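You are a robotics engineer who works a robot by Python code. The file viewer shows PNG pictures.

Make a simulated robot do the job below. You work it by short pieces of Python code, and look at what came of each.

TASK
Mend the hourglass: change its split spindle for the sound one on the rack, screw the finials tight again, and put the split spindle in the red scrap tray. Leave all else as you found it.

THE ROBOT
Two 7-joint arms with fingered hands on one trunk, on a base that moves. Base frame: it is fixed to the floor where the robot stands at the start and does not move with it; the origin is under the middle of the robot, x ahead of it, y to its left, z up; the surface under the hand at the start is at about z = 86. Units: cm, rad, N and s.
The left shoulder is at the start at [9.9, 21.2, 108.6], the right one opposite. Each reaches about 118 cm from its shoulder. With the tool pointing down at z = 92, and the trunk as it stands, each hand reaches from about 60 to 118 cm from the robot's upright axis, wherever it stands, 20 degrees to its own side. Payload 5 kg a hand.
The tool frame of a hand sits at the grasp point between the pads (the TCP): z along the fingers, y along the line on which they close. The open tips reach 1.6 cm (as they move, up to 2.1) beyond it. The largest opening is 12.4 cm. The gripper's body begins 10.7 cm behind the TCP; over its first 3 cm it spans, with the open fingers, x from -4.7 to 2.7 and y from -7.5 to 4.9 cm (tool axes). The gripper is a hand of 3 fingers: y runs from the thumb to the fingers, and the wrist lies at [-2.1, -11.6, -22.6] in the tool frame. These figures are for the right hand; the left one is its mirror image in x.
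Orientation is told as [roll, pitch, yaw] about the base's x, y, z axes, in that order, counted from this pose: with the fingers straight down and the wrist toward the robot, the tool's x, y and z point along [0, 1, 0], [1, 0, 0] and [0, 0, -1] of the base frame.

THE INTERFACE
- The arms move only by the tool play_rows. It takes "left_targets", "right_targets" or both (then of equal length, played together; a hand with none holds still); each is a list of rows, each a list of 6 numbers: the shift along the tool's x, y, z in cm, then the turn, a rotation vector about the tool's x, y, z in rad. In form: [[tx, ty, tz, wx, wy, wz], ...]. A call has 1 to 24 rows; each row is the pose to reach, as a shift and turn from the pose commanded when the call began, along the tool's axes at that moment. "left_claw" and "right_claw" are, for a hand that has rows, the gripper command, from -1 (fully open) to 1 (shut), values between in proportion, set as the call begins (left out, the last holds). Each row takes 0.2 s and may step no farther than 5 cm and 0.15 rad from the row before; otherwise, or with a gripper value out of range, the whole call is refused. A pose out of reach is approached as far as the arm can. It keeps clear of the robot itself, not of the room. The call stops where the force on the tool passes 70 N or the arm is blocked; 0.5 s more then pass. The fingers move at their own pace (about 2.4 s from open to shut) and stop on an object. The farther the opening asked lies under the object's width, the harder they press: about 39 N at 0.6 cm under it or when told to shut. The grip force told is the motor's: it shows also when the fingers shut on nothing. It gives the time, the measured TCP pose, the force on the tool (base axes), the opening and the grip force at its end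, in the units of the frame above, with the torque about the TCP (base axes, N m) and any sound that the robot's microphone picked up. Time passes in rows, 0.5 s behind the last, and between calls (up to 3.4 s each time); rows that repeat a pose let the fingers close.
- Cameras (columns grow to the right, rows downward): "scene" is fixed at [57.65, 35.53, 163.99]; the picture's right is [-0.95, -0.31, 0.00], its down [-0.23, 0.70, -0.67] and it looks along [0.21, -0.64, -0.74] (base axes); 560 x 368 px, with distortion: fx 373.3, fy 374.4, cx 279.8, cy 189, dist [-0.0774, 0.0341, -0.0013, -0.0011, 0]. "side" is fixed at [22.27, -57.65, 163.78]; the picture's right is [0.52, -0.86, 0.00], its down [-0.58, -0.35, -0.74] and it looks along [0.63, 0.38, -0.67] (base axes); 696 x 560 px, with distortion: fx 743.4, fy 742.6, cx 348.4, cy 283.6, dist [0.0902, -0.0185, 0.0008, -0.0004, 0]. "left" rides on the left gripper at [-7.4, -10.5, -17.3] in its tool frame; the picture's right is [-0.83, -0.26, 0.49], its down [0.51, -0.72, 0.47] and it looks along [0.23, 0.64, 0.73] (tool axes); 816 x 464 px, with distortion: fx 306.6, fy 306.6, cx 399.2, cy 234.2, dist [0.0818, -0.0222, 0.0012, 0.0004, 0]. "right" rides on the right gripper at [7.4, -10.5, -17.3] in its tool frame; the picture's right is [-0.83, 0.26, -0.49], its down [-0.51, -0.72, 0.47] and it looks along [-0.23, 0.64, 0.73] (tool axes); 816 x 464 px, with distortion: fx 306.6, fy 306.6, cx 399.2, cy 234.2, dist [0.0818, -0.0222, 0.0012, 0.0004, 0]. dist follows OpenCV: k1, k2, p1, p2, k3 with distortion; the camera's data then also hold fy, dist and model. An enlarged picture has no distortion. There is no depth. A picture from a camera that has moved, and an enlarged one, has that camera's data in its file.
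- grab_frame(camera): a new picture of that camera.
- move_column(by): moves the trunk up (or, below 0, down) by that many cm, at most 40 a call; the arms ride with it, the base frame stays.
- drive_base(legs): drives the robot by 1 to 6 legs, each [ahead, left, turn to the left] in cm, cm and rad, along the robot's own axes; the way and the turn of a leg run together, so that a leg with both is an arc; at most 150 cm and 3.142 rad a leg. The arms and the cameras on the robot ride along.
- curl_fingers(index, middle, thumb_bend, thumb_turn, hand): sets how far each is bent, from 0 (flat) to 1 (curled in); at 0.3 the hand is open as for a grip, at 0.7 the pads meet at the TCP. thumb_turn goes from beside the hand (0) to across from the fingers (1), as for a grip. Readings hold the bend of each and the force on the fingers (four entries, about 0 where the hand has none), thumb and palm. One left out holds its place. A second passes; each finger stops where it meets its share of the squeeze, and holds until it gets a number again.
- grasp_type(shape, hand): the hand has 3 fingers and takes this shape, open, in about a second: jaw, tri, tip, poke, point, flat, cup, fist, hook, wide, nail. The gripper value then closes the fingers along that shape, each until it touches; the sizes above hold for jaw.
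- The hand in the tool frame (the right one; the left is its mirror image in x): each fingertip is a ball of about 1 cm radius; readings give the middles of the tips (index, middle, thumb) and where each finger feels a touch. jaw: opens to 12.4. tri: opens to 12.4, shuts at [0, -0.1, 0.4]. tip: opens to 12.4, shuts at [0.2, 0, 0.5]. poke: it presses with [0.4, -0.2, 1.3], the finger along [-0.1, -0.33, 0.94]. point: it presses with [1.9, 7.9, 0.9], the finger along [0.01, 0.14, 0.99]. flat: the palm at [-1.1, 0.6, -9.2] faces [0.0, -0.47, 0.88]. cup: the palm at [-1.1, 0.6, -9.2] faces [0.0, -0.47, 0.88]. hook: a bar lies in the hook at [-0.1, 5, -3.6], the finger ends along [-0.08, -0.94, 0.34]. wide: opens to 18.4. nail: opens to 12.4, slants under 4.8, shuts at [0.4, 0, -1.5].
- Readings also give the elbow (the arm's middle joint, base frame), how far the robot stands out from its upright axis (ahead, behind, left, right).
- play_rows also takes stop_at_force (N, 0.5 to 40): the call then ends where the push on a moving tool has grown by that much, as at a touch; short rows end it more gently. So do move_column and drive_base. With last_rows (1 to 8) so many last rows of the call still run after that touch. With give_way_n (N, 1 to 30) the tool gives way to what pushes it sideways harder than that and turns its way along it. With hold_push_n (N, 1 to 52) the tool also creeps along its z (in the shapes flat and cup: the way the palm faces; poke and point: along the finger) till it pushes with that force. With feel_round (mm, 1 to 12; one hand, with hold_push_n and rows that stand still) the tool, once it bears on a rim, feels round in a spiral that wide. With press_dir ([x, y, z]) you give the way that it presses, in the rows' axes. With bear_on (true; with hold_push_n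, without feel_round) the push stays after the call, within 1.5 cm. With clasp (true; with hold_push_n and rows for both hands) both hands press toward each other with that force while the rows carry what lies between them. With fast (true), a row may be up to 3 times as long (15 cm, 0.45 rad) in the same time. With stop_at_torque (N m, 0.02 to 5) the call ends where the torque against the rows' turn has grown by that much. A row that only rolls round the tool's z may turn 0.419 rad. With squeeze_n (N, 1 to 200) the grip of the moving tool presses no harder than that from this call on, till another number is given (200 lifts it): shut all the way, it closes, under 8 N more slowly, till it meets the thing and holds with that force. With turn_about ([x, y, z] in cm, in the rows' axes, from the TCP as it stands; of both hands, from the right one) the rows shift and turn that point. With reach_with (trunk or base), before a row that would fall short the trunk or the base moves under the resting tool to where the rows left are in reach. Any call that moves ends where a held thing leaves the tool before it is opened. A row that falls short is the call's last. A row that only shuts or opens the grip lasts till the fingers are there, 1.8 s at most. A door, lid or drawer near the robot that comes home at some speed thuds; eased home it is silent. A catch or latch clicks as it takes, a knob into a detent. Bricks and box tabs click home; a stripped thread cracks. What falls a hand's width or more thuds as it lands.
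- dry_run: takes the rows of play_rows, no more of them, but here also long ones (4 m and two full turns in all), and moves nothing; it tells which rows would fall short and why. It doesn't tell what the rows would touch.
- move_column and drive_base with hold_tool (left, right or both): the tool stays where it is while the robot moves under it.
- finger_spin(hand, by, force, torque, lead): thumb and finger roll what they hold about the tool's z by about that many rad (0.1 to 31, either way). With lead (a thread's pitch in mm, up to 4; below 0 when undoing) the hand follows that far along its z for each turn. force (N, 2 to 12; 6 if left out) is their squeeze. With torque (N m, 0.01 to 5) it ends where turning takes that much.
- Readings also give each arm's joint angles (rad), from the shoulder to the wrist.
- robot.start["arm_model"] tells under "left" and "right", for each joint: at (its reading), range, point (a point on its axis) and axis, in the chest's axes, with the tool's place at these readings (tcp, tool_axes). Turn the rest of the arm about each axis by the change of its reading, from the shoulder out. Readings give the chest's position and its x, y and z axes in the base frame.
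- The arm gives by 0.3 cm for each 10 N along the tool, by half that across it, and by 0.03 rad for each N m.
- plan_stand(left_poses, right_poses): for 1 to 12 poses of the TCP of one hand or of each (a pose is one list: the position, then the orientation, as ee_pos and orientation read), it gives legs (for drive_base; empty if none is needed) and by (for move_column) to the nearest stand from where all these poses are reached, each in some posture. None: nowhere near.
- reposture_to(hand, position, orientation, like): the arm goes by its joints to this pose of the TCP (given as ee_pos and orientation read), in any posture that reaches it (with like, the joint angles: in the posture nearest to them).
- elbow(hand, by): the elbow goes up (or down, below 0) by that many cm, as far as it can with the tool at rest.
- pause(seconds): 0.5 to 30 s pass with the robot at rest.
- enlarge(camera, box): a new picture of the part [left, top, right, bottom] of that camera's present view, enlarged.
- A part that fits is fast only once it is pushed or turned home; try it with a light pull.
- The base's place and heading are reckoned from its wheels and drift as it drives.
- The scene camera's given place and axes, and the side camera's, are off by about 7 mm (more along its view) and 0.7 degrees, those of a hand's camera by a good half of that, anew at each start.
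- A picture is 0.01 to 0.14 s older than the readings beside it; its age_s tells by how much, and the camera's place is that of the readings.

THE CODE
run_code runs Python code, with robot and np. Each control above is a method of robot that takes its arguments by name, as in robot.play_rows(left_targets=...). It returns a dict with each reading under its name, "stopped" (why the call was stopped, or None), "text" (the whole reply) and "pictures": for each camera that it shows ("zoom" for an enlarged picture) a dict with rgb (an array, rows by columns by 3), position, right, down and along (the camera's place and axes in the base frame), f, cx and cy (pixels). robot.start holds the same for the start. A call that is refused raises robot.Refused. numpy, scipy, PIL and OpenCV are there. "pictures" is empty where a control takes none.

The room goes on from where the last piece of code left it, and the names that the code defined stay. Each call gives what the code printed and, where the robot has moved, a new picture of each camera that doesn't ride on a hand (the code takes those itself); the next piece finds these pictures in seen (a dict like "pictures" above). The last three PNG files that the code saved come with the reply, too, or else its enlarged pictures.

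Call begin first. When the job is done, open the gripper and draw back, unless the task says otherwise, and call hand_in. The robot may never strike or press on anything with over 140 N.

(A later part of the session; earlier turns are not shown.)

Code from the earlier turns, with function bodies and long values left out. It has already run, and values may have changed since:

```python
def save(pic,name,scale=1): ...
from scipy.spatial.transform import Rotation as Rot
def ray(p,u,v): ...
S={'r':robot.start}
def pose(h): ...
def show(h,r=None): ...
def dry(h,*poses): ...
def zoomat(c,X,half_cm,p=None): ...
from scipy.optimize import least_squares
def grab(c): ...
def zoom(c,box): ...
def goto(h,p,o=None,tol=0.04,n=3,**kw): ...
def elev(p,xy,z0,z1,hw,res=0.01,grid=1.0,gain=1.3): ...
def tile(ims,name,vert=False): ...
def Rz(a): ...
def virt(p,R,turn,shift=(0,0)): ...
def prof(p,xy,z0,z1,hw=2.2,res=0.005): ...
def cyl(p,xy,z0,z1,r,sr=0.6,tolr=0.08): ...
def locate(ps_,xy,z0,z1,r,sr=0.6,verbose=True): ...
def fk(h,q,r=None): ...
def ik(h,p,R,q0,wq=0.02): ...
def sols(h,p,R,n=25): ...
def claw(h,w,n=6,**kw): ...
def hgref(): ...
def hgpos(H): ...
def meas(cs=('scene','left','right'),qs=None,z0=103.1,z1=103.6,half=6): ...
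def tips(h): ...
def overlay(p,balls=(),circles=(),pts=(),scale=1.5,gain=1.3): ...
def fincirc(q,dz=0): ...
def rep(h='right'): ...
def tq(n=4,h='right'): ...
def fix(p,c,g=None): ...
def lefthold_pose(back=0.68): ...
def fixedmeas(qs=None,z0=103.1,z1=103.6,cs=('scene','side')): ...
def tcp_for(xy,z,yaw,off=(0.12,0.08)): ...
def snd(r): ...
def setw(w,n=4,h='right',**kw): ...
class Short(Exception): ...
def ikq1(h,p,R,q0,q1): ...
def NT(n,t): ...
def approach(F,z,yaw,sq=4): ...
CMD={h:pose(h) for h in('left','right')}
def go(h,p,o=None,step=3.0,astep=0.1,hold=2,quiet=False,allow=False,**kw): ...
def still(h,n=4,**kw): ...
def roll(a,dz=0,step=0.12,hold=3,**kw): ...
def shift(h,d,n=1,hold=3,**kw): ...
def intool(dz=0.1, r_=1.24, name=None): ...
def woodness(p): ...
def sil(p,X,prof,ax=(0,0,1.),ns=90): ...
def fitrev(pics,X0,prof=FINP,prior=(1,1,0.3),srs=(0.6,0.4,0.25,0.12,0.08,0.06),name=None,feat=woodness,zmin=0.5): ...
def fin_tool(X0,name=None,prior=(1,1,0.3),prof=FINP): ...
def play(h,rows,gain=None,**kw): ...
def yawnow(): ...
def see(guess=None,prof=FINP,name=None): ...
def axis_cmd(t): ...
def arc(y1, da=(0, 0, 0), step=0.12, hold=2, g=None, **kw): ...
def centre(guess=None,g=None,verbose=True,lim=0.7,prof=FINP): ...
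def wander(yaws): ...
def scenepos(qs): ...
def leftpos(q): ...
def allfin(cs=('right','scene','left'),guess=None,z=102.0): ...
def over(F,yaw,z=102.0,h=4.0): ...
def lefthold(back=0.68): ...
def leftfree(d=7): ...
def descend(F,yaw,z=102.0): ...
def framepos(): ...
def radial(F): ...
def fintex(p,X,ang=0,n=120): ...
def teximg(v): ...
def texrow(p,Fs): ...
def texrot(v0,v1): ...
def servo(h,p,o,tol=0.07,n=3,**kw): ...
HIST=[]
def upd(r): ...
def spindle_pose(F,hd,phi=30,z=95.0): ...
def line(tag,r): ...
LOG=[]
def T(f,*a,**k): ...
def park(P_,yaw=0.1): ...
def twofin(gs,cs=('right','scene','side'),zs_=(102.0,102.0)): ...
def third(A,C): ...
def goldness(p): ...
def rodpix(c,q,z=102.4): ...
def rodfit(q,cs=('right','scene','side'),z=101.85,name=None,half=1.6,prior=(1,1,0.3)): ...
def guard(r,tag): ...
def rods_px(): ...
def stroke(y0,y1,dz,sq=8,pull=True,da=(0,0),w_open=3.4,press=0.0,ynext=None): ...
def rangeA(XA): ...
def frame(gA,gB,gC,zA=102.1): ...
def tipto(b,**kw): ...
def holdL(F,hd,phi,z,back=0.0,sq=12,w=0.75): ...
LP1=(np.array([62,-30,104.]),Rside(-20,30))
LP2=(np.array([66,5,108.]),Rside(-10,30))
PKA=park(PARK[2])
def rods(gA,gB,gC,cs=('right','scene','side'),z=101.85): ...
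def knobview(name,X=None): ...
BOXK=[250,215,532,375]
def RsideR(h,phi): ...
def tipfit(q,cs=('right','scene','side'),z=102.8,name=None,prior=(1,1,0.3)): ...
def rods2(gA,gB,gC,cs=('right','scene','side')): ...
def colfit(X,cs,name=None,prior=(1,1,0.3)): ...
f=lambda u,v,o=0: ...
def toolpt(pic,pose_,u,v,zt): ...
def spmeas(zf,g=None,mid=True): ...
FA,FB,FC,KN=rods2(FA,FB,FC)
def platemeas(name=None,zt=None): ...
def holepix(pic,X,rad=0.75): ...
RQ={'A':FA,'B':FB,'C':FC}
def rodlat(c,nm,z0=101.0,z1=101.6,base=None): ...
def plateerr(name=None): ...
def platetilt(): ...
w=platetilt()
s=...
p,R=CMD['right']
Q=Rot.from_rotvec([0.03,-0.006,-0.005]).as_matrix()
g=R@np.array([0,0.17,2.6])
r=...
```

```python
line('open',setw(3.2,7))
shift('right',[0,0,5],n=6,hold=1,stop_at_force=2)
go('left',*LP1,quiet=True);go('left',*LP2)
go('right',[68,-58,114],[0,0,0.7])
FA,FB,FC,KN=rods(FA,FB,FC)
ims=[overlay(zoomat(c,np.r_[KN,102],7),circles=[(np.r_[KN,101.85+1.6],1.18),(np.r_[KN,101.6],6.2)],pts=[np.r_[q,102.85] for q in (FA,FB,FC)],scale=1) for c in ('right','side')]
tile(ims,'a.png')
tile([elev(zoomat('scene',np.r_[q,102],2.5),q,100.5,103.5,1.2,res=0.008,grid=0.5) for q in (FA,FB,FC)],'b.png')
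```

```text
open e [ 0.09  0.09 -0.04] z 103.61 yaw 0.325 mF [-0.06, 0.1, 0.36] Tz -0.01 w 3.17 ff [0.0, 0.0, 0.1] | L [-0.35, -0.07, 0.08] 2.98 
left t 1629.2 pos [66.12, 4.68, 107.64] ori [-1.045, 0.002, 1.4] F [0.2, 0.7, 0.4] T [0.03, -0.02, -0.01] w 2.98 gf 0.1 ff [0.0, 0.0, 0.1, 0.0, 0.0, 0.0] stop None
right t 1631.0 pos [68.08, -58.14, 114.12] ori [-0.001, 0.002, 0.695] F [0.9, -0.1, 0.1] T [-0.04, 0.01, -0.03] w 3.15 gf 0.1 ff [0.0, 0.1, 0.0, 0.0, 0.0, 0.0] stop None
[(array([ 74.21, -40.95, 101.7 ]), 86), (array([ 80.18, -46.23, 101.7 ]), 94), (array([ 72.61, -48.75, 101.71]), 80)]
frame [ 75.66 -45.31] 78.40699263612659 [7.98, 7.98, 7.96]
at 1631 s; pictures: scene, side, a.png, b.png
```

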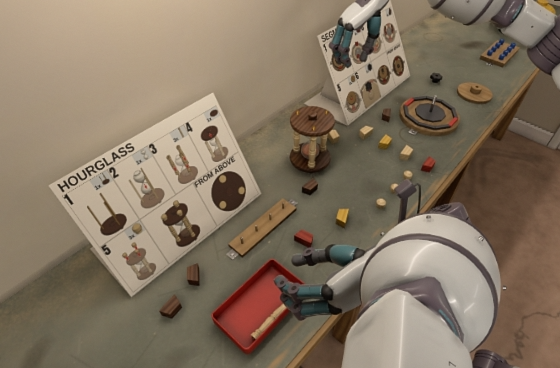

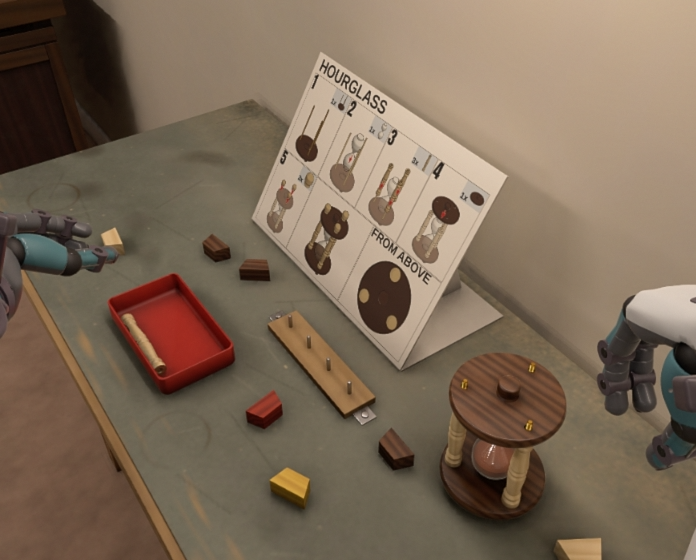

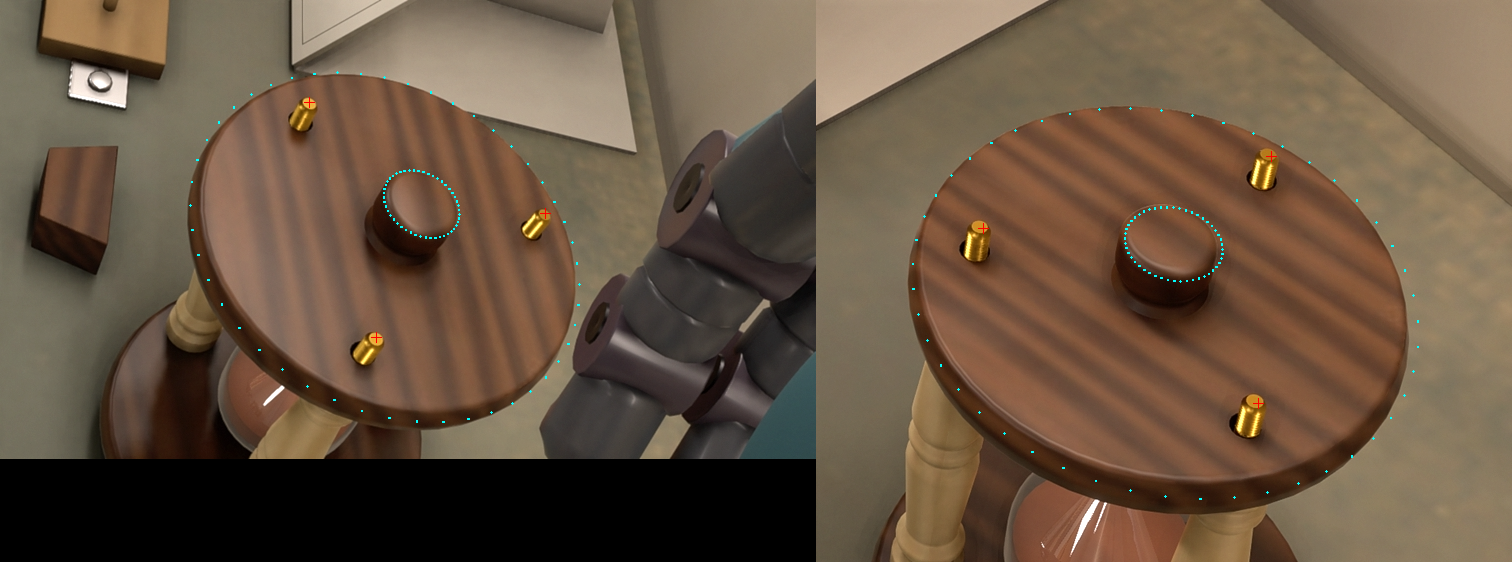

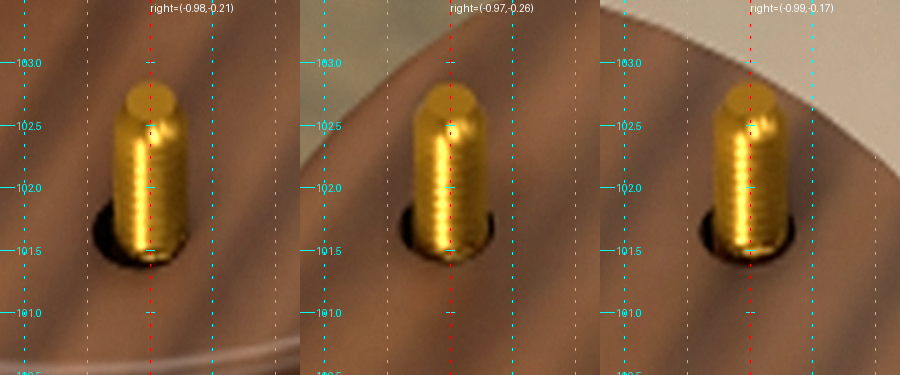

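```python
def pickfin(P_,yaw=0.1):
    go('right',[60,-46,110],[0,0,0.3],quiet=True)
    go('right',over(P_[:2],yaw,86.15,16),[0,0,yaw],quiet=True);setw(3.4,2)
    go('right',over(P_[:2],yaw,86.15,5),[0,0,yaw],quiet=True)
    descend(P_[:2],yaw,86.15)
    r=setw(1.0,7,squeeze_n=8);line('grip',r)
    r=shift('right',[0,0,1.5],n=4,hold=2);print(see())
    go('right',np.r_[CMD['right'][0][:2],110],CMD['right'][1],step=2.5)
pickfin(PKA)
y0,y1=rangeA(FA);print(y0,y1)
go('right',over(FA,y1,102.85,5),[0,0,y1],step=2)
print(see(name='a.png'),S['r']['right_joint angles'])
save(grab('right'),'c.png')
```

```text
seen [0.05 0.19 4.36] [ 52.68 -33.76  86.16] 50
 seen [-0.16  0.33  1.85] [ 52.73 -33.76  86.18] 62
grip e [-0.13  0.01  0.03] z 88.02 yaw 0.101 mF [-0.03, 0.02, 0.22] Tz -0.02 w 1.66 ff [3.6, 2.2, 5.2] | L [-0.09, -0.03, -0.09] 2.98 
(array([0.14, 0.17, 1.95]), array([ 52.76, -33.65,  87.61]), 41)
right t 1646.3 pos [52.54, -33.7, 109.94] ori [-0.001, 0.0, 0.101] F [-0.4, -0.3, 0.0] T [0.0, -0.02, 0.02] w 1.66 gf 4.7 ff [3.7, 2.2, 0.0, 0.1, 5.0, 0.0] stop None
-0.19953369990413639 1.1704663000958635
right t 1649.6 pos [74.08, -41.29, 109.93] ori [-0.001, -0.001, 1.17] F [0.5, 1.0, 0.4] T [-0.02, 0.0, -0.01] w 1.56 gf 8.2 ff [5.3, 2.1, 0.0, 0.0, 7.3, 0.1] stop None
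(array([0.13, 0.29, 1.91]), array([ 74.08, -40.97, 108.02]), 19) [2.323, 0.717, -1.395, 1.295, 2.094, -1.435, -0.833]
at 1650 s; pictures: scene, side, a.png, c.png
```

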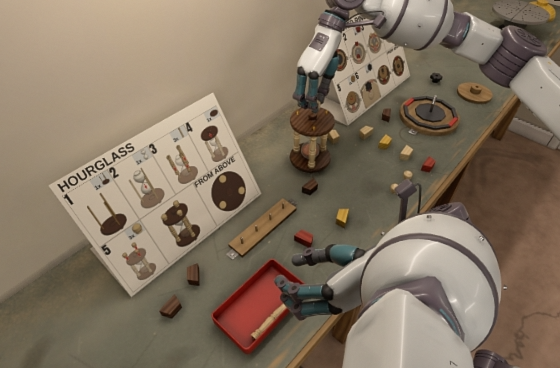

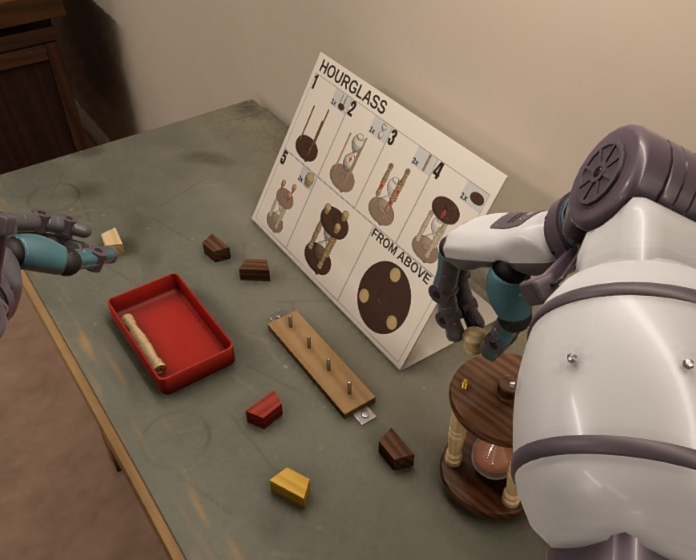

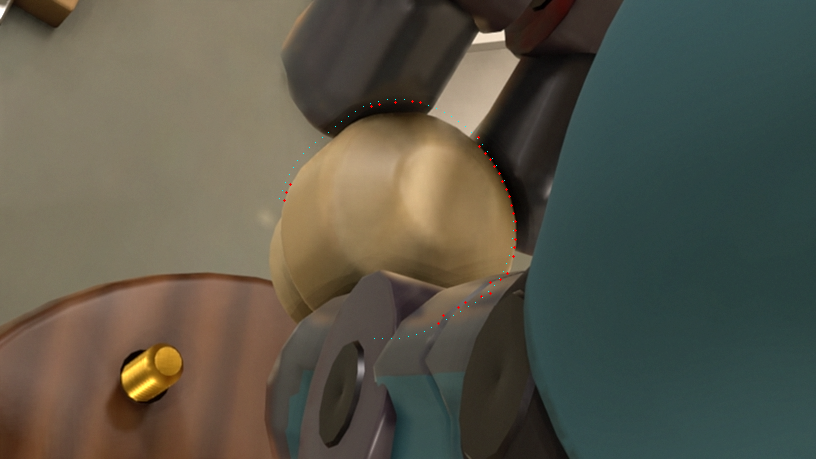

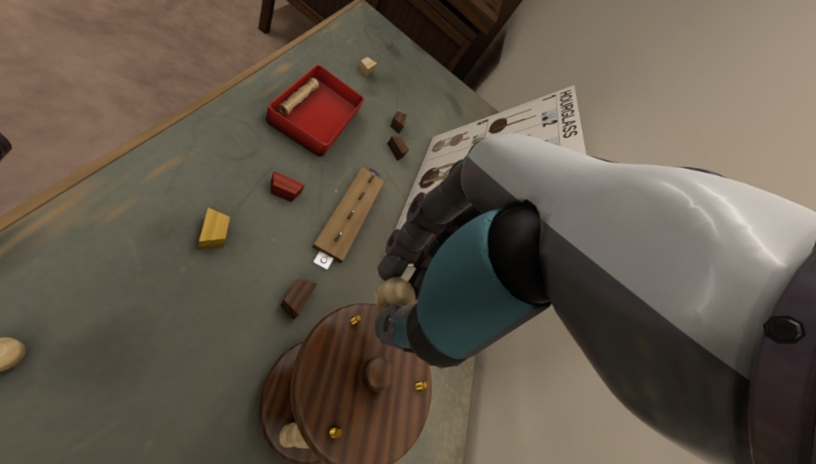

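```python
go('left',*LP1,quiet=True);setw(2.7,3,'left')
for hd,ph in ((-14,28),(-7,28),(-7,22),(0,22)):
    p_,R_=spindle_pose(FC,hd,ph,94.85);fw=np.array([np.cos(np.radians(hd)),np.sin(np.radians(hd)),0]);p_=p_-0.15*fw
    print(hd,ph);dry('left',(p_-6*fw+[0,0,0.5],R_),(p_,R_))
    tp=p_+np.array(S['r']['left_fingertips'])@R_.T;print(np.linalg.norm(tp[:,:2]-KN,axis=1))
```

```text
-14 28
every row is in reach
left fingertips at the last pose, as now bent (base frame): [[73.9, -46.8, 95.8], [72.8, -46.4, 93.7], [72.3, -51.2, 95.0]]
[2.55 3.36 6.85]
-7 28
every row is in reach
left fingertips at the last pose, as now bent (base frame): [[73.6, -46.7, 95.8], [72.5, -46.4, 93.7], [72.5, -51.3, 95.0]]
[2.71 3.65 6.76]
-7 22
left hand would fall short: row 1, 2 (row 1: joint 2, 6 at its end (1 is at the shoulder); short by 1.5 cm and 0.017 rad; another posture of the arm reaches the last pose; with reach_with the robot looks for a place from which the rows are in reach)
left fingertips at the last pose, as now bent (base frame): [[73.6, -46.7, 95.9], [72.7, -46.5, 93.6], [72.6, -51.3, 95.1]]
[2.76 3.5  6.75]
0 22
left hand would fall short: row 1, 2 (row 1: joint 2, 6 at its end (1 is at the shoulder); short by 4.7 cm and 0.087 rad; no clear posture reaches the last pose from here; it does with the base 0.0 cm ahead and -10.0 to the left; it does with the tool turned by [-0.105, 0.0, -0.244] rad about the base axes; with reach_with the robot looks for a place from which the rows are in reach)
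left fingertips at the last pose, as now bent (base frame): [[73.3, -46.6, 95.9], [72.4, -46.5, 93.6], [72.9, -51.3, 95.1]]
[2.96 3.8  6.63]
at 1653 s; pictures: scene, side
```

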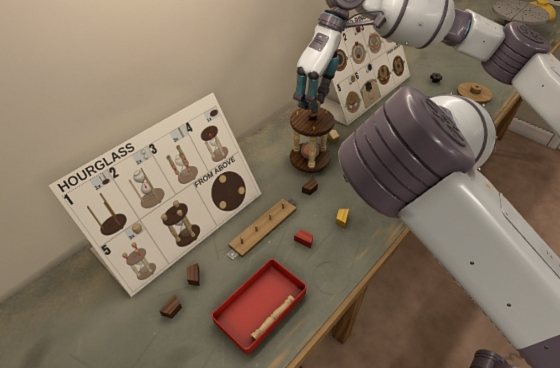

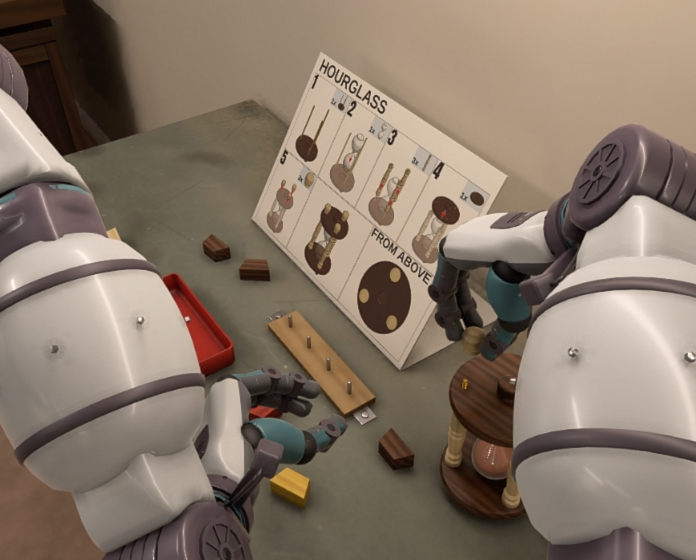

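```python
HC=(-9,28,94.7)
def preL(F,hd,phi,z,back=0.15):
    p,R=spindle_pose(F,hd,phi,z);fw=np.array([np.cos(np.radians(hd)),np.sin(np.radians(hd)),0]);p=p-back*fw
    go('left',p-6*fw+[0,0,0.5],R,step=2,quiet=True);servo('left',p-3.2*fw,R);return p,R,fw
pC,RC,fwC=preL(FC,*HC)
XL=rodfit(FC,cs=('left','scene'))[0];print('left view of C',XL,FC)
holdL(XL[:2],*HC,back=0.15)
LHOLD=True
print([rodfit(q,cs=('left','scene'))[0] for q in (FA,FC)])
save(zoomat('left',np.r_[FA,105],5),'a.png');save(zoomat('scene',np.r_[KN,98],10),'b.png',1.5)
```

```text
left servo err [ 0.14 -0.06  0.12] [-1.082, 0.003, 1.414] [-0.13, 0.06, -0.17]
left view of C [ 72.91 -48.24 101.84] [ 72.61 -48.75]
left servo err [0.13 0.01 0.03] [-1.082, 0.003, 1.414] [-0.34, -0.06, 0.21]
L 1.38 [1.5, 1.3, 0.0, 0.0, 3.6, 0.0] [-0.65, -0.72, -0.2]
L 1.31 [5.0, 3.8, 0.0, 0.0, 10.3, 0.0] [-0.42, -0.97, -0.13]
[array([ 74.23, -40.52, 101.91]), array([ 72.5 , -48.27, 101.93])]
at 1671 s; pictures: scene, side, a.png, b.png
```

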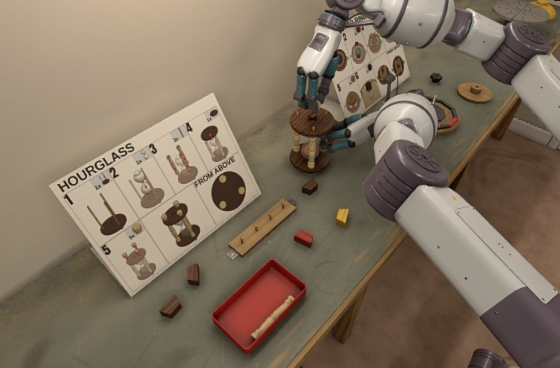

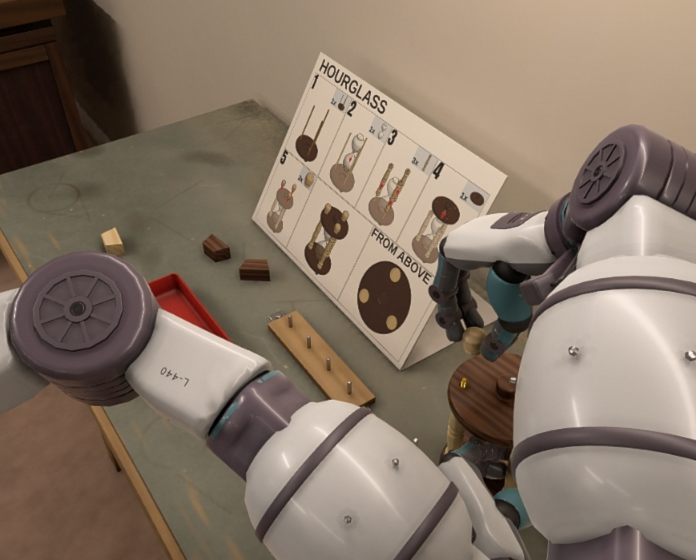

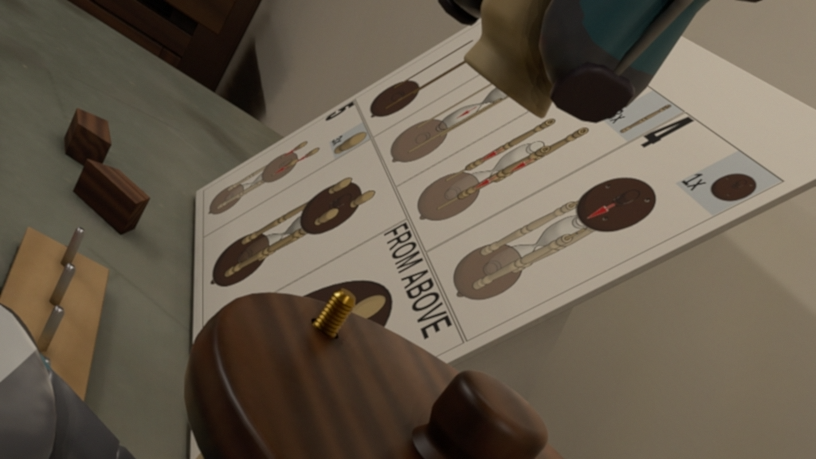

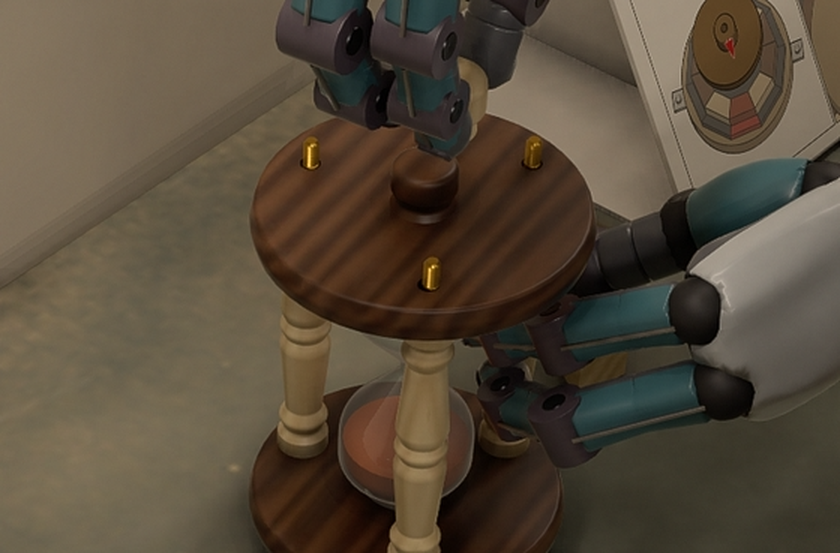

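```python
FA=np.array([74.22,-40.9]);FC=np.array([72.5,-48.6])
go('right',over(FA,0.35,102.85,2.0),[0,0,0.35],step=1.5,hold=3)
t,X,n=see(name='a.png');print(t,X,n)
Rr=rodfit(FA,cs=('right',),prior=(1,1,0.02));print(Rr)
tile([elev(zoomat(c,np.r_[FA,104.5],4),FA,101,108,2.2,res=0.01,grid=0.5) for c in ('left','scene','right')],'b.png')
```

```text
right t 1673.2 pos [73.88, -40.95, 106.68] ori [-0.001, 0.002, 0.35] F [-0.2, 0.4, -0.5] T [-0.02, 0.01, 0.01] w 1.54 gf 8.3 ff [5.2, 2.2, 0.1, 0.1, 6.8, 0.0] stop None
[0.02 0.18 1.9 ] [ 74.04 -40.87 104.78] 39
(array([ 73.99, -40.67, 101.85]), 41)
at 1673 s; pictures: scene, side, a.png, b.png
```

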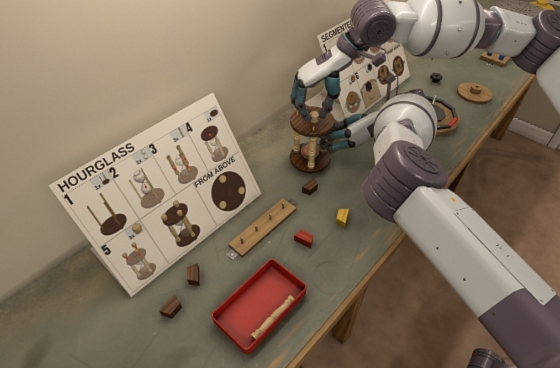

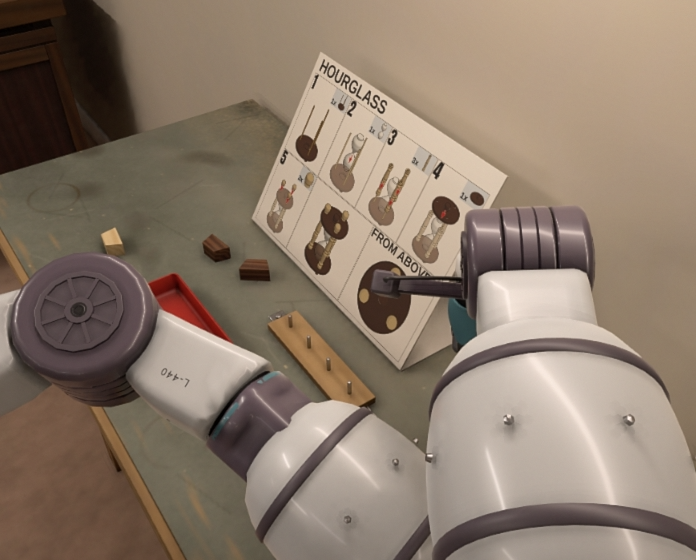

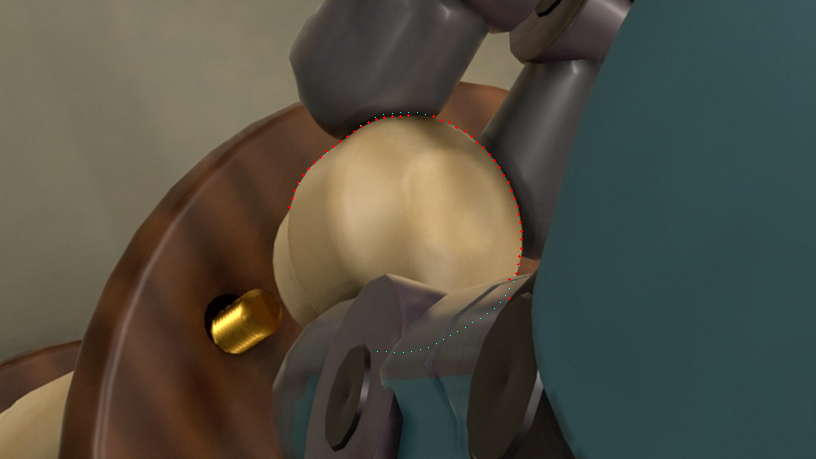

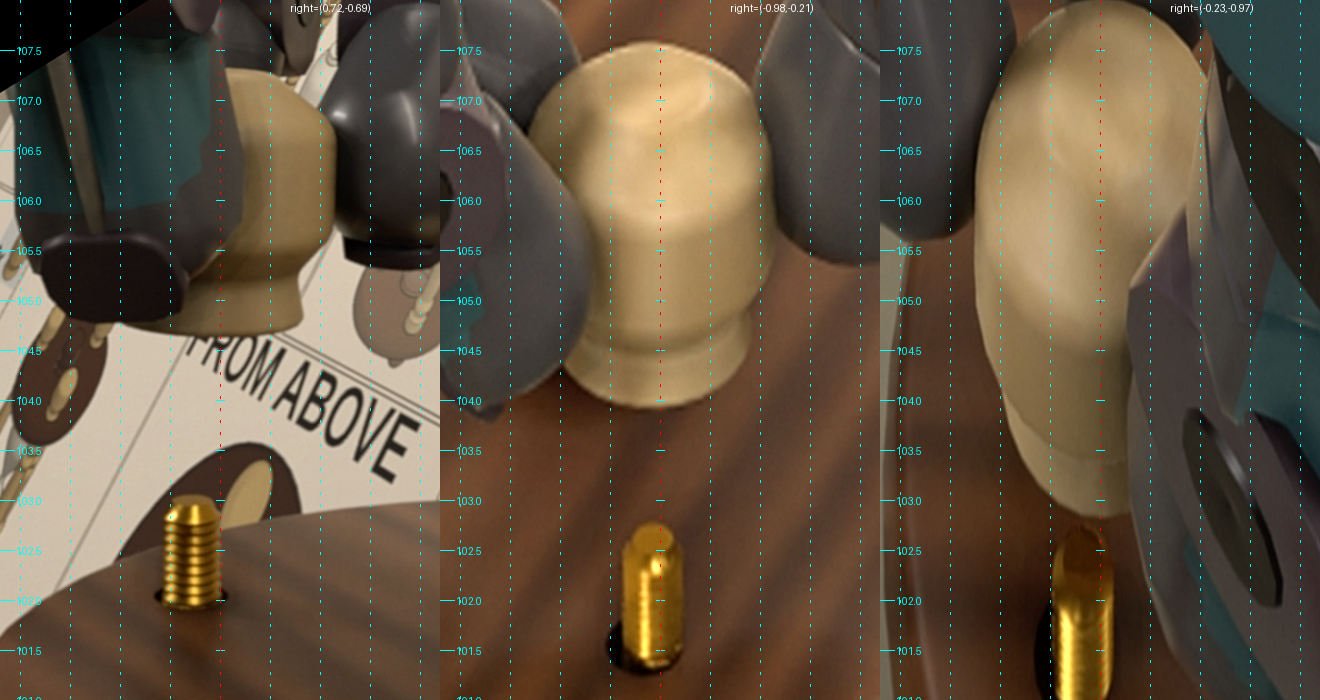

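```python
shift('right',[-0.04,0.18,-1.5],n=3,hold=3)
tile([elev(zoomat(c,np.r_[FA,103.5],3),FA,101,106,2.0,res=0.01,grid=0.5) for c in ('left','scene')],'a.png')
t,X,n=see();print(t,X,n)
if np.linalg.norm(X[:2]-Rr[0][:2])>0.12: shift('right',np.r_[0.8*(Rr[0][:2]-X[:2]),0],hold=3);print(see())
for k in range(9):
    r=shift('right',[0,0,-0.15],hold=3);line('dn',r)
    if r['right_mean force'][2]>1.0: break
print(see())
tile([elev(zoomat(c,np.r_[FA,103.5],3),FA,101,106,2.0,res=0.01,grid=0.5) for c in ('left','scene')],'b.png')
```

```text
[0.13 0.09 1.96] [ 73.99 -40.71 103.36] 38
dn e [ 0.13 -0.05 -0.05] z 105.03 yaw 0.355 mF [-0.18, -0.06, -0.63] Tz 0.03 w 1.55 ff [5.2, 2.1, 6.9] | L [-0.43, -0.66, 0.05] 1.3 
dn e [0.11 0.05 0.05] z 104.98 yaw 0.355 mF [0.11, 0.15, 0.01] Tz -0.04 w 1.55 ff [5.1, 2.1, 6.8] | L [-0.73, -0.77, -0.28] 1.3 
dn e [ 0.04  0.18 -0.03] z 104.75 yaw 0.355 mF [-0.4, -0.17, 0.25] Tz -0.01 w 1.55 ff [4.7, 2.2, 6.7] | L [-0.26, -0.49, -0.26] 1.22 
dn e [ 0.06  0.15 -0.15] z 104.48 yaw 0.355 mF [0.12, -0.14, -0.07] Tz -0.03 w 1.65 ff [4.1, 1.9, 5.2] | L [-0.04, -0.33, -0.35] 1.29 
dn e [ 0.02  0.04 -0.03] z 104.45 yaw 0.355 mF [0.01, -0.09, 0.03] Tz -0.02 w 1.65 ff [4.0, 1.9, 5.2] | L [0.06, -0.61, -0.16] 1.21 
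dn e [-0.02  0.12 -0.06] z 104.27 yaw 0.355 mF [-0.7, -0.08, -0.52] Tz -0.02 w 1.63 ff [3.9, 1.8, 5.3] | L [0.24, -0.24, 0.72] 1.2 
dn e [-0.06  0.16  0.04] z 104.22 yaw 0.353 mF [0.29, -1.22, 1.97] Tz 0.01 w 1.62 ff [5.7, 2.7, 7.8] | L [0.1, -0.08, 0.18] 1.35 
(array([0.12, 0.17, 1.91]), array([ 74.04, -40.46, 102.31]), 36)
at 1682 s; pictures: scene, side, a.png, b.png
```

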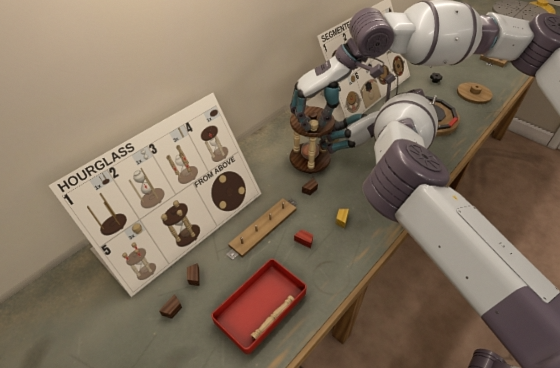

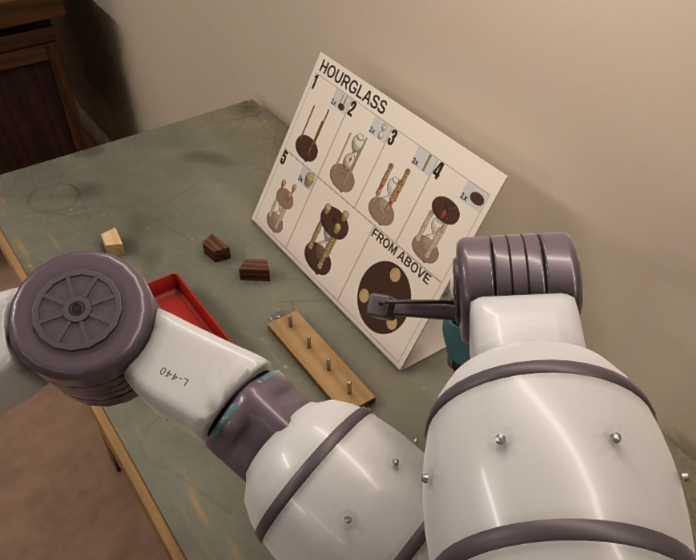

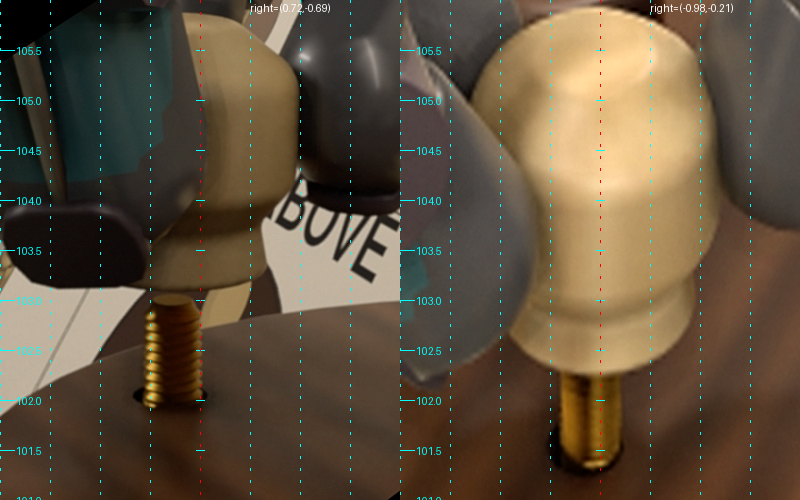

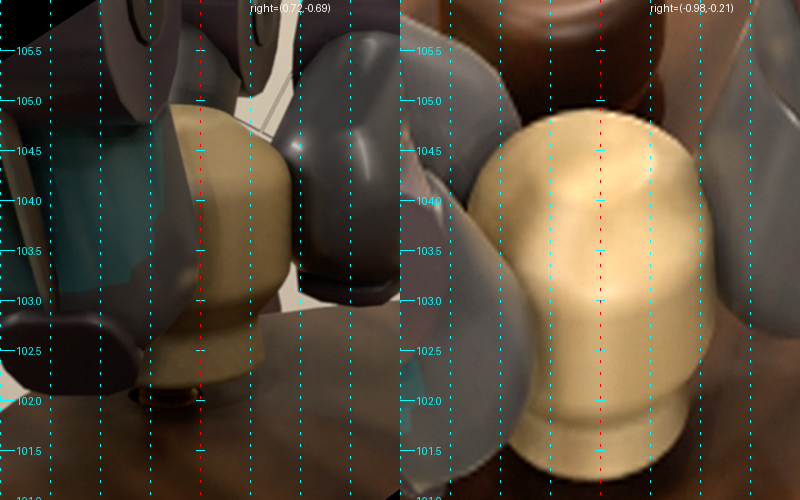

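```python
y0,y1=rangeA(FA)
r=arc(y0,(0,-0.08,-0.01),step=0.1,hold=3);line('turn',r);onA=0.355-y0
setw(3.4,3);arc(y1,(0,0,0.08),step=0.145)
def stroke_on(ye,ynext,sq=8,press=0.08,pull=False,da=(0,0),w_open=3.4,step=0.145):
    t,X=centre(verbose=False);ys=yawnow()
    r=setw(1.0,6,squeeze_n=sq);F0=r['right_mean force'];guard(r,'grip');ff=r['right_finger forces']
    if min(ff[0],ff[1],ff[4])<0.4: line('weak',r)
    dz=(ye-ys)/6.283*0.1
    r=arc(ye,lambda f:np.r_[np.array(da)*f,dz*f-press],step=step,hold=3);F1=r.get('right_mean force');tz=r['right_ft_torque'][2];guard(r,'turn')
    s='X %s F0 %s F1 %s tz %.2f L %s %s'%(X,F0,F1,tz,r['left_gripper_width'],r['left_mean force']);up=-press;res=None
    if 'heard' in r['text'] or 'sound' in r['text']: s+=' SOUND '+str([l for l in r['text'].split('\n') if 'heard' in l or 'sound' in l])
    if pull:
        for k in range(3):
            st=0.15+(press if k==0 else 0)
            r=shift('right',[0,0,st],hold=4);up+=st;s+=' pull %.1f'%r['right_mean force'][2]
            if r['right_mean force'][2]<-1.1: res='held';break
        else: res='free'
        shift('right',[0,0,-up],hold=1);up=0
    setw(w_open,3);arc(ynext,(0,0,-up),step=0.145);print(s,res or '');LOG.append(X);return ys-ye,X,res,tz
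a_,X,res,tz=stroke_on(y0,y1,pull=True);onA+=a_
print(see(name='a.png'));save(zoomat('left',np.r_[FA,103.3],2.5),'b.png')
```

```text
turn e [-0.04  0.11  0.1 ] z 104.27 yaw -0.219 mF [-0.53, 1.25, 2.33] Tz 0.03 w 1.42 ff [5.9, 1.9, 8.0] | L [0.11, -0.4, -0.3] 1.38 
X [ 74.14 -40.53 102.4 ] F0 [0.09, -0.34, 0.24] F1 [0.1, -1.06, 0.93] tz -0.03 L 1.34 [-0.01, 0.12, -0.36] pull -3.1 held
(array([0.1 , 0.1 , 1.91]), array([ 74.05, -40.57, 102.37]), 52)
at 1700 s; pictures: scene, side, a.png, b.png
```

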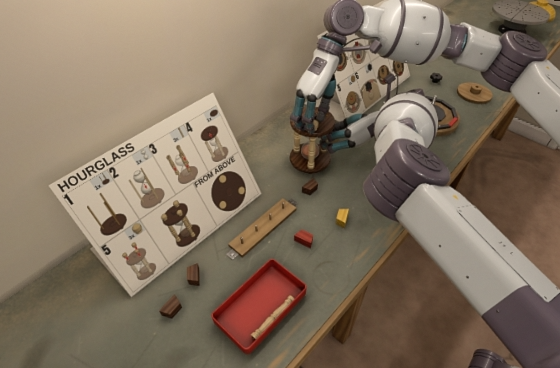

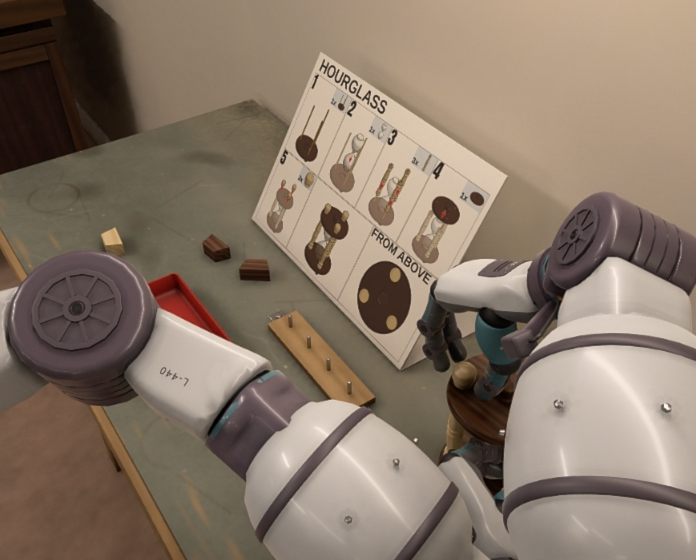

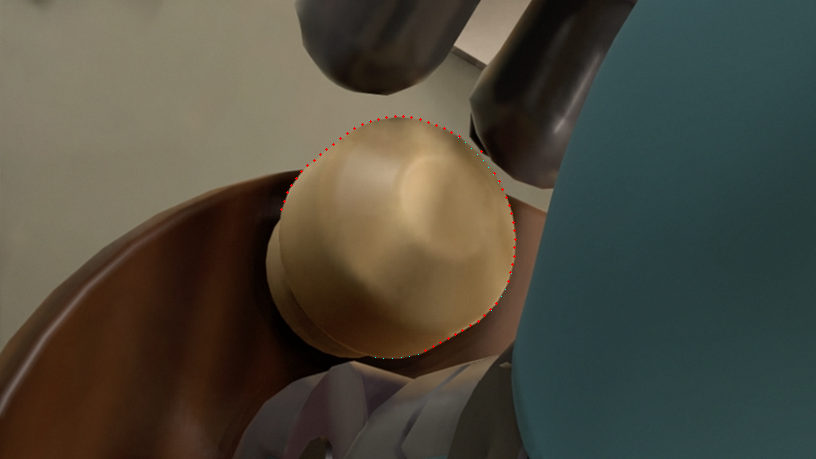

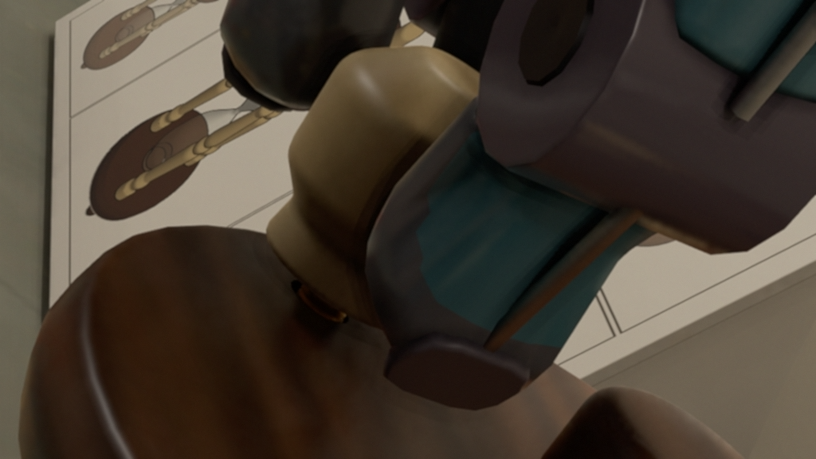

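```python
def runA(n,da=(0,0),press=0.03):
    global onA,FA
    for k in range(n):
        t,X,m=see();FA=X[:2];y0,y1=rangeA(X)
        a_,X,res,tz=stroke_on(y0,y1,press=press,da=da);onA+=a_;print('  on',round(onA,1))
        if abs(tz)>0.085: print('torque');break
runA(5)
save(zoomat('left',np.r_[FA,103.3],2.5),'b.png')
```

```text
X [ 74.04 -40.57 102.38] F0 [0.15, 0.2, -0.09] F1 [0.47, 0.89, -0.65] tz 0.04 L 1.27 [-0.25, -0.31, -0.06] 
  on 3.3
X [ 73.92 -40.69 102.4 ] F0 [0.27, 1.27, 0.12] F1 [0.64, 1.24, 0.6] tz 0.04 L 1.31 [-0.49, -0.49, -0.51] 
  on 4.6
X [ 74.2  -40.69 102.21] F0 [0.59, 1.72, 0.15] F1 [0.54, 0.14, 0.78] tz 0.05 L 1.28 [-0.23, -0.11, -0.63] 
  on 6.0
X [ 74.21 -40.73 102.36] F0 [0.4, 1.15, -0.04] F1 [0.85, 1.14, 0.09] tz 0.02 L 1.27 [0.01, -1.01, -0.87] 
  on 7.4
grip e [0.01 0.03 0.02] z 104.13 yaw 1.163 mF [0.05, 0.75, 0.01] Tz 0.03 w 1.76 ff [3.1, 2.1, 3.9] | L [-1.06, -0.36, -1.64] 0.73 
  meanF [-1.06, -0.36, -1.64] tips [[-0.92, 1.28, 0.43], [1.55, 1.28, 0.55], [-0.07, -1.44, 0.36]] touch [[-1.86, 2.65, -0.79], [1.85, 0.81, -0.05], None]
Traceback (most recent call last):
  File "code143", line 7, in <module>
    runA(5)
    ~~~~^^^
  File "code143", line 5, in runA
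    a_,X,res,tz=stroke_on(y0,y1,press=press,da=da);onA+=a_;print('  on',round(onA,1))
                ~~~~~~~~~^^^^^^^^^^^^^^^^^^^^^^^^^
  File "code142", line 6, in stroke_on
    r=setw(1.0,6,squeeze_n=sq);F0=r['right_mean force'];guard(r,'grip');ff=r['right_finger forces']
                                                        ~~~~~^^^^^^^^^^
  File "code87", line 5, in guard
    if LHOLD and (r['left_gripper_width']<0.98 or ff[4]<2): line(tag,r);rep('left');raise Short('left grip')
                                                                                    ^^^^^^^^^^^^^^^^^^^^^^^^
Short: left grip
at 1744 s; pictures: scene, side, 2605_zoom.png, 2612_zoom.png, 2614_zoom.png
```

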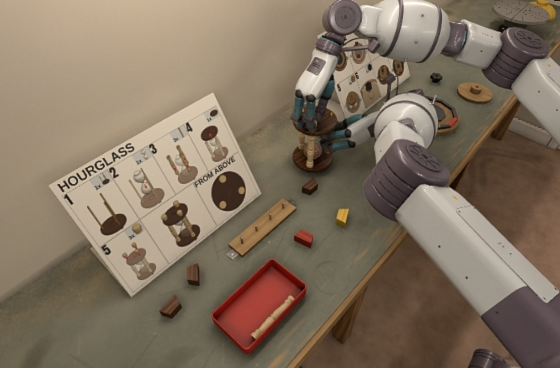

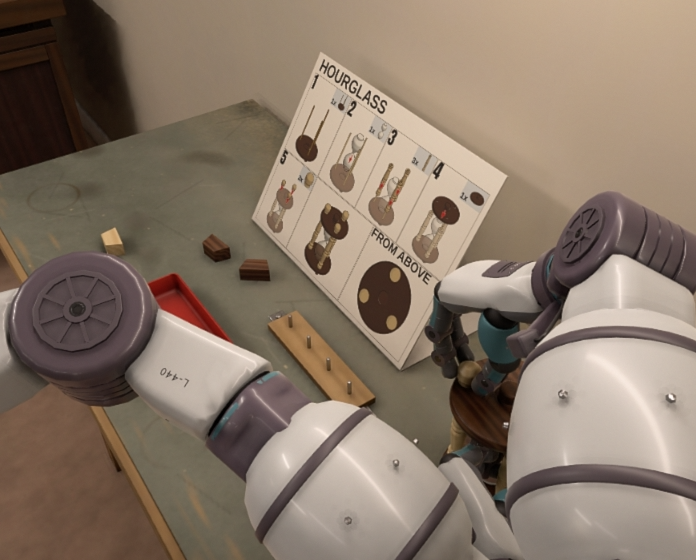

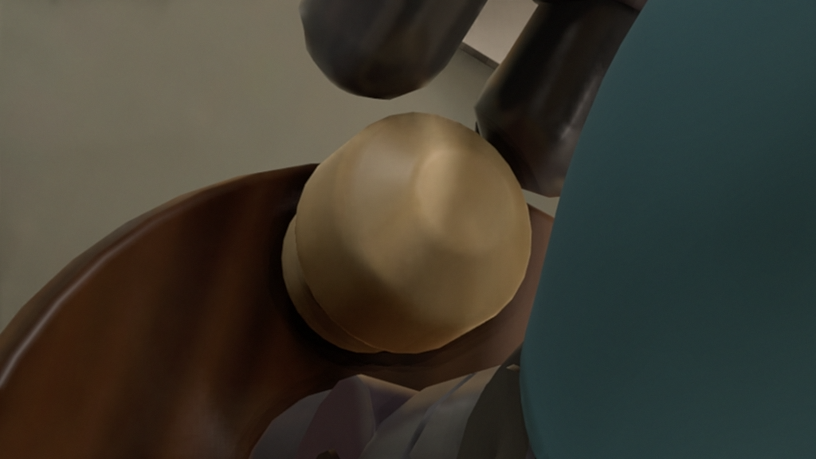

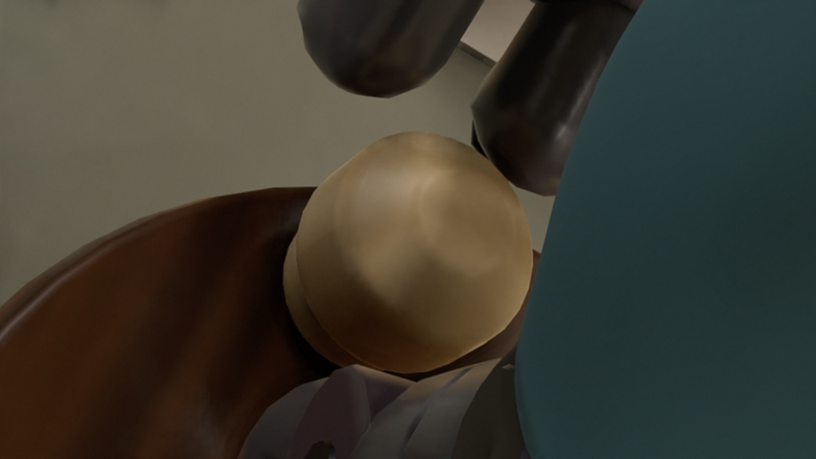

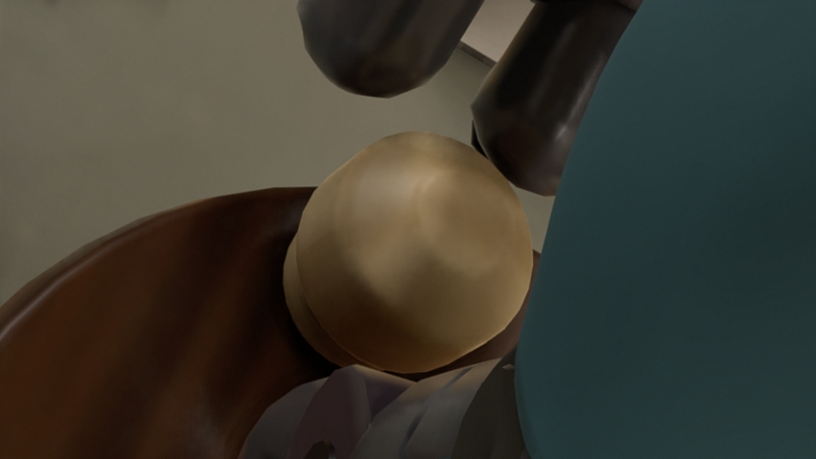

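```python
show('left');show('right');print(tips('left'))
for h in HIST[-14:]: print(h['clock'],h['left_gripper_width'],h['left_finger forces'],h.get('left_mean force'),h['left_ee_pos'],h.get('left_touch'))
print([rodfit(q,cs=('left','scene'))[0] for q in (FC,)],rodfit(FB,cs=('right','scene'))[0])
save(zoomat('left',np.r_[FC,96],9),'a.png');save(zoomat('scene',np.r_[KN,95],10),'b.png',1.5);save(grab('right'),'c.png')
```

```text
left t 1744.2 pos [72.28, -48.27, 94.62] ori [-1.084, 0.002, 1.416] F [-0.8, 0.2, -2.7] T [-0.06, -0.08, 0.04] w 0.73 gf 0.1 ff [2.7, 0.8, 0.0, 0.0, 0.0, 0.0] stop None
right t 1744.2 pos [74.31, -40.94, 104.13] ori [0.004, 0.0, 1.163] F [0.0, 0.8, -0.1] T [0.01, 0.01, 0.03] w 1.76 gf 5.3 ff [3.1, 2.1, 0.0, 0.1, 3.9, 0.0] stop None
[[ 73.28 -47.13  95.23]
 [ 72.24 -46.97  92.99]
 [ 72.4  -49.75  94.52]]
1717.8 1.13 [4.0, 5.6, 0.0, 0.1, 10.3, 0.1] [-0.94, -0.86, -0.08] [72.26, -48.25, 94.83] [[-0.75, 0.69, -0.02], [1.53, 0.9, 0.68], [0.1, -0.89, 0.16]]
1720.6 1.14 [3.8, 5.9, 0.0, 0.0, 10.4, 0.0] [-0.3, -0.93, 0.63] [72.28, -48.24, 94.82] [[-0.7, 0.75, -0.04], [1.51, 0.88, 0.64], [0.11, -0.85, 0.18]]
1721.3 1.22 [3.9, 6.2, 0.1, 0.1, 10.5, 0.0] [-0.52, -1.08, -0.08] [72.28, -48.25, 94.8] [[-0.8, 0.67, -0.02], [1.48, 0.85, 0.45], [0.14, -0.97, 0.24]]
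1723.2 1.22 [3.6, 5.8, 0.1, 0.0, 10.9, 0.0] [-0.33, -1.35, -0.78] [72.3, -48.25, 94.8] [[-0.74, 0.71, 0.0], [1.52, 0.86, 0.49], [0.05, -0.85, 0.24]]
1726.3 1.28 [2.3, 5.3, 0.0, 0.0, 6.5, 0.0] [-0.23, -0.11, -0.63] [72.3, -48.23, 94.81] [[-0.57, 0.72, -0.18], [1.52, 0.9, 0.41], [0.08, -0.83, 0.09]]
1728.0 1.34 [3.6, 6.4, 0.0, 0.0, 9.7, 0.0] [0.42, -0.29, -0.52] [72.29, -48.23, 94.68] [[-0.58, 0.62, -0.28], [1.61, 0.84, 0.37], [0.08, -0.9, -0.08]]
1730.6 1.1 [2.6, 7.6, 0.0, 0.1, 9.4, 0.1] [0.34, -0.13, 0.05] [72.27, -48.23, 94.7] [[-0.54, 0.75, -0.34], [1.59, 0.87, 0.39], [0.21, -0.78, -0.01]]
1731.2 1.1 [2.6, 7.4, 0.1, 0.0, 9.4, 0.0] [0.27, -0.12, -0.71] [72.28, -48.23, 94.69] [[-0.58, 0.71, -0.33], [1.6, 0.79, 0.39], [0.18, -0.8, 0.04]]
1733.2 1.15 [2.4, 7.0, 0.0, 0.0, 9.7, 0.0] [0.16, -0.65, -0.54] [72.28, -48.23, 94.69] [[-0.63, 0.65, -0.31], [1.61, 0.79, 0.41], [0.26, -0.95, 0.04]]
1736.0 1.27 [1.1, 7.3, 0.0, 0.0, 9.7, 0.0] [0.01, -1.01, -0.87] [72.27, -48.23, 94.7] [[-0.57, 0.49, -0.41], [1.6, 0.83, 0.18], [0.27, -0.94, -0.09]]
1737.8 1.27 [1.3, 7.4, 0.0, 0.0, 9.3, 0.0] [-0.03, -0.95, -0.57] [72.26, -48.25, 94.69] [[-0.6, 0.6, -0.4], [1.6, 0.8, 0.22], [0.16, -0.94, -0.08]]
1740.7 0.68 [2.5, 1.8, 0.0, 0.0, 0.1, 0.0] [-0.41, -0.01, -1.2] [72.26, -48.23, 94.67] [[-1.89, 2.32, -0.95], [1.75, 0.69, -0.2], None]
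1741.8 0.8 [1.7, 0.6, 0.0, 0.1, 0.0, 0.0] [-0.79, 0.21, -0.7] [72.29, -48.28, 94.66] [[-2.08, 2.86, -0.87], [1.91, 1.05, -0.11], None]
1744.2 0.73 [2.7, 0.8, 0.0, 0.0, 0.0, 0.0] [-1.06, -0.36, -1.64] [72.28, -48.27, 94.62] [[-1.86, 2.65, -0.79], [1.85, 0.81, -0.05], None]
[array([ 71.  , -47.71, 101.98])] [ 78.99 -47.65 101.79]
at 1744 s; pictures: a.png, b.png, c.png
```

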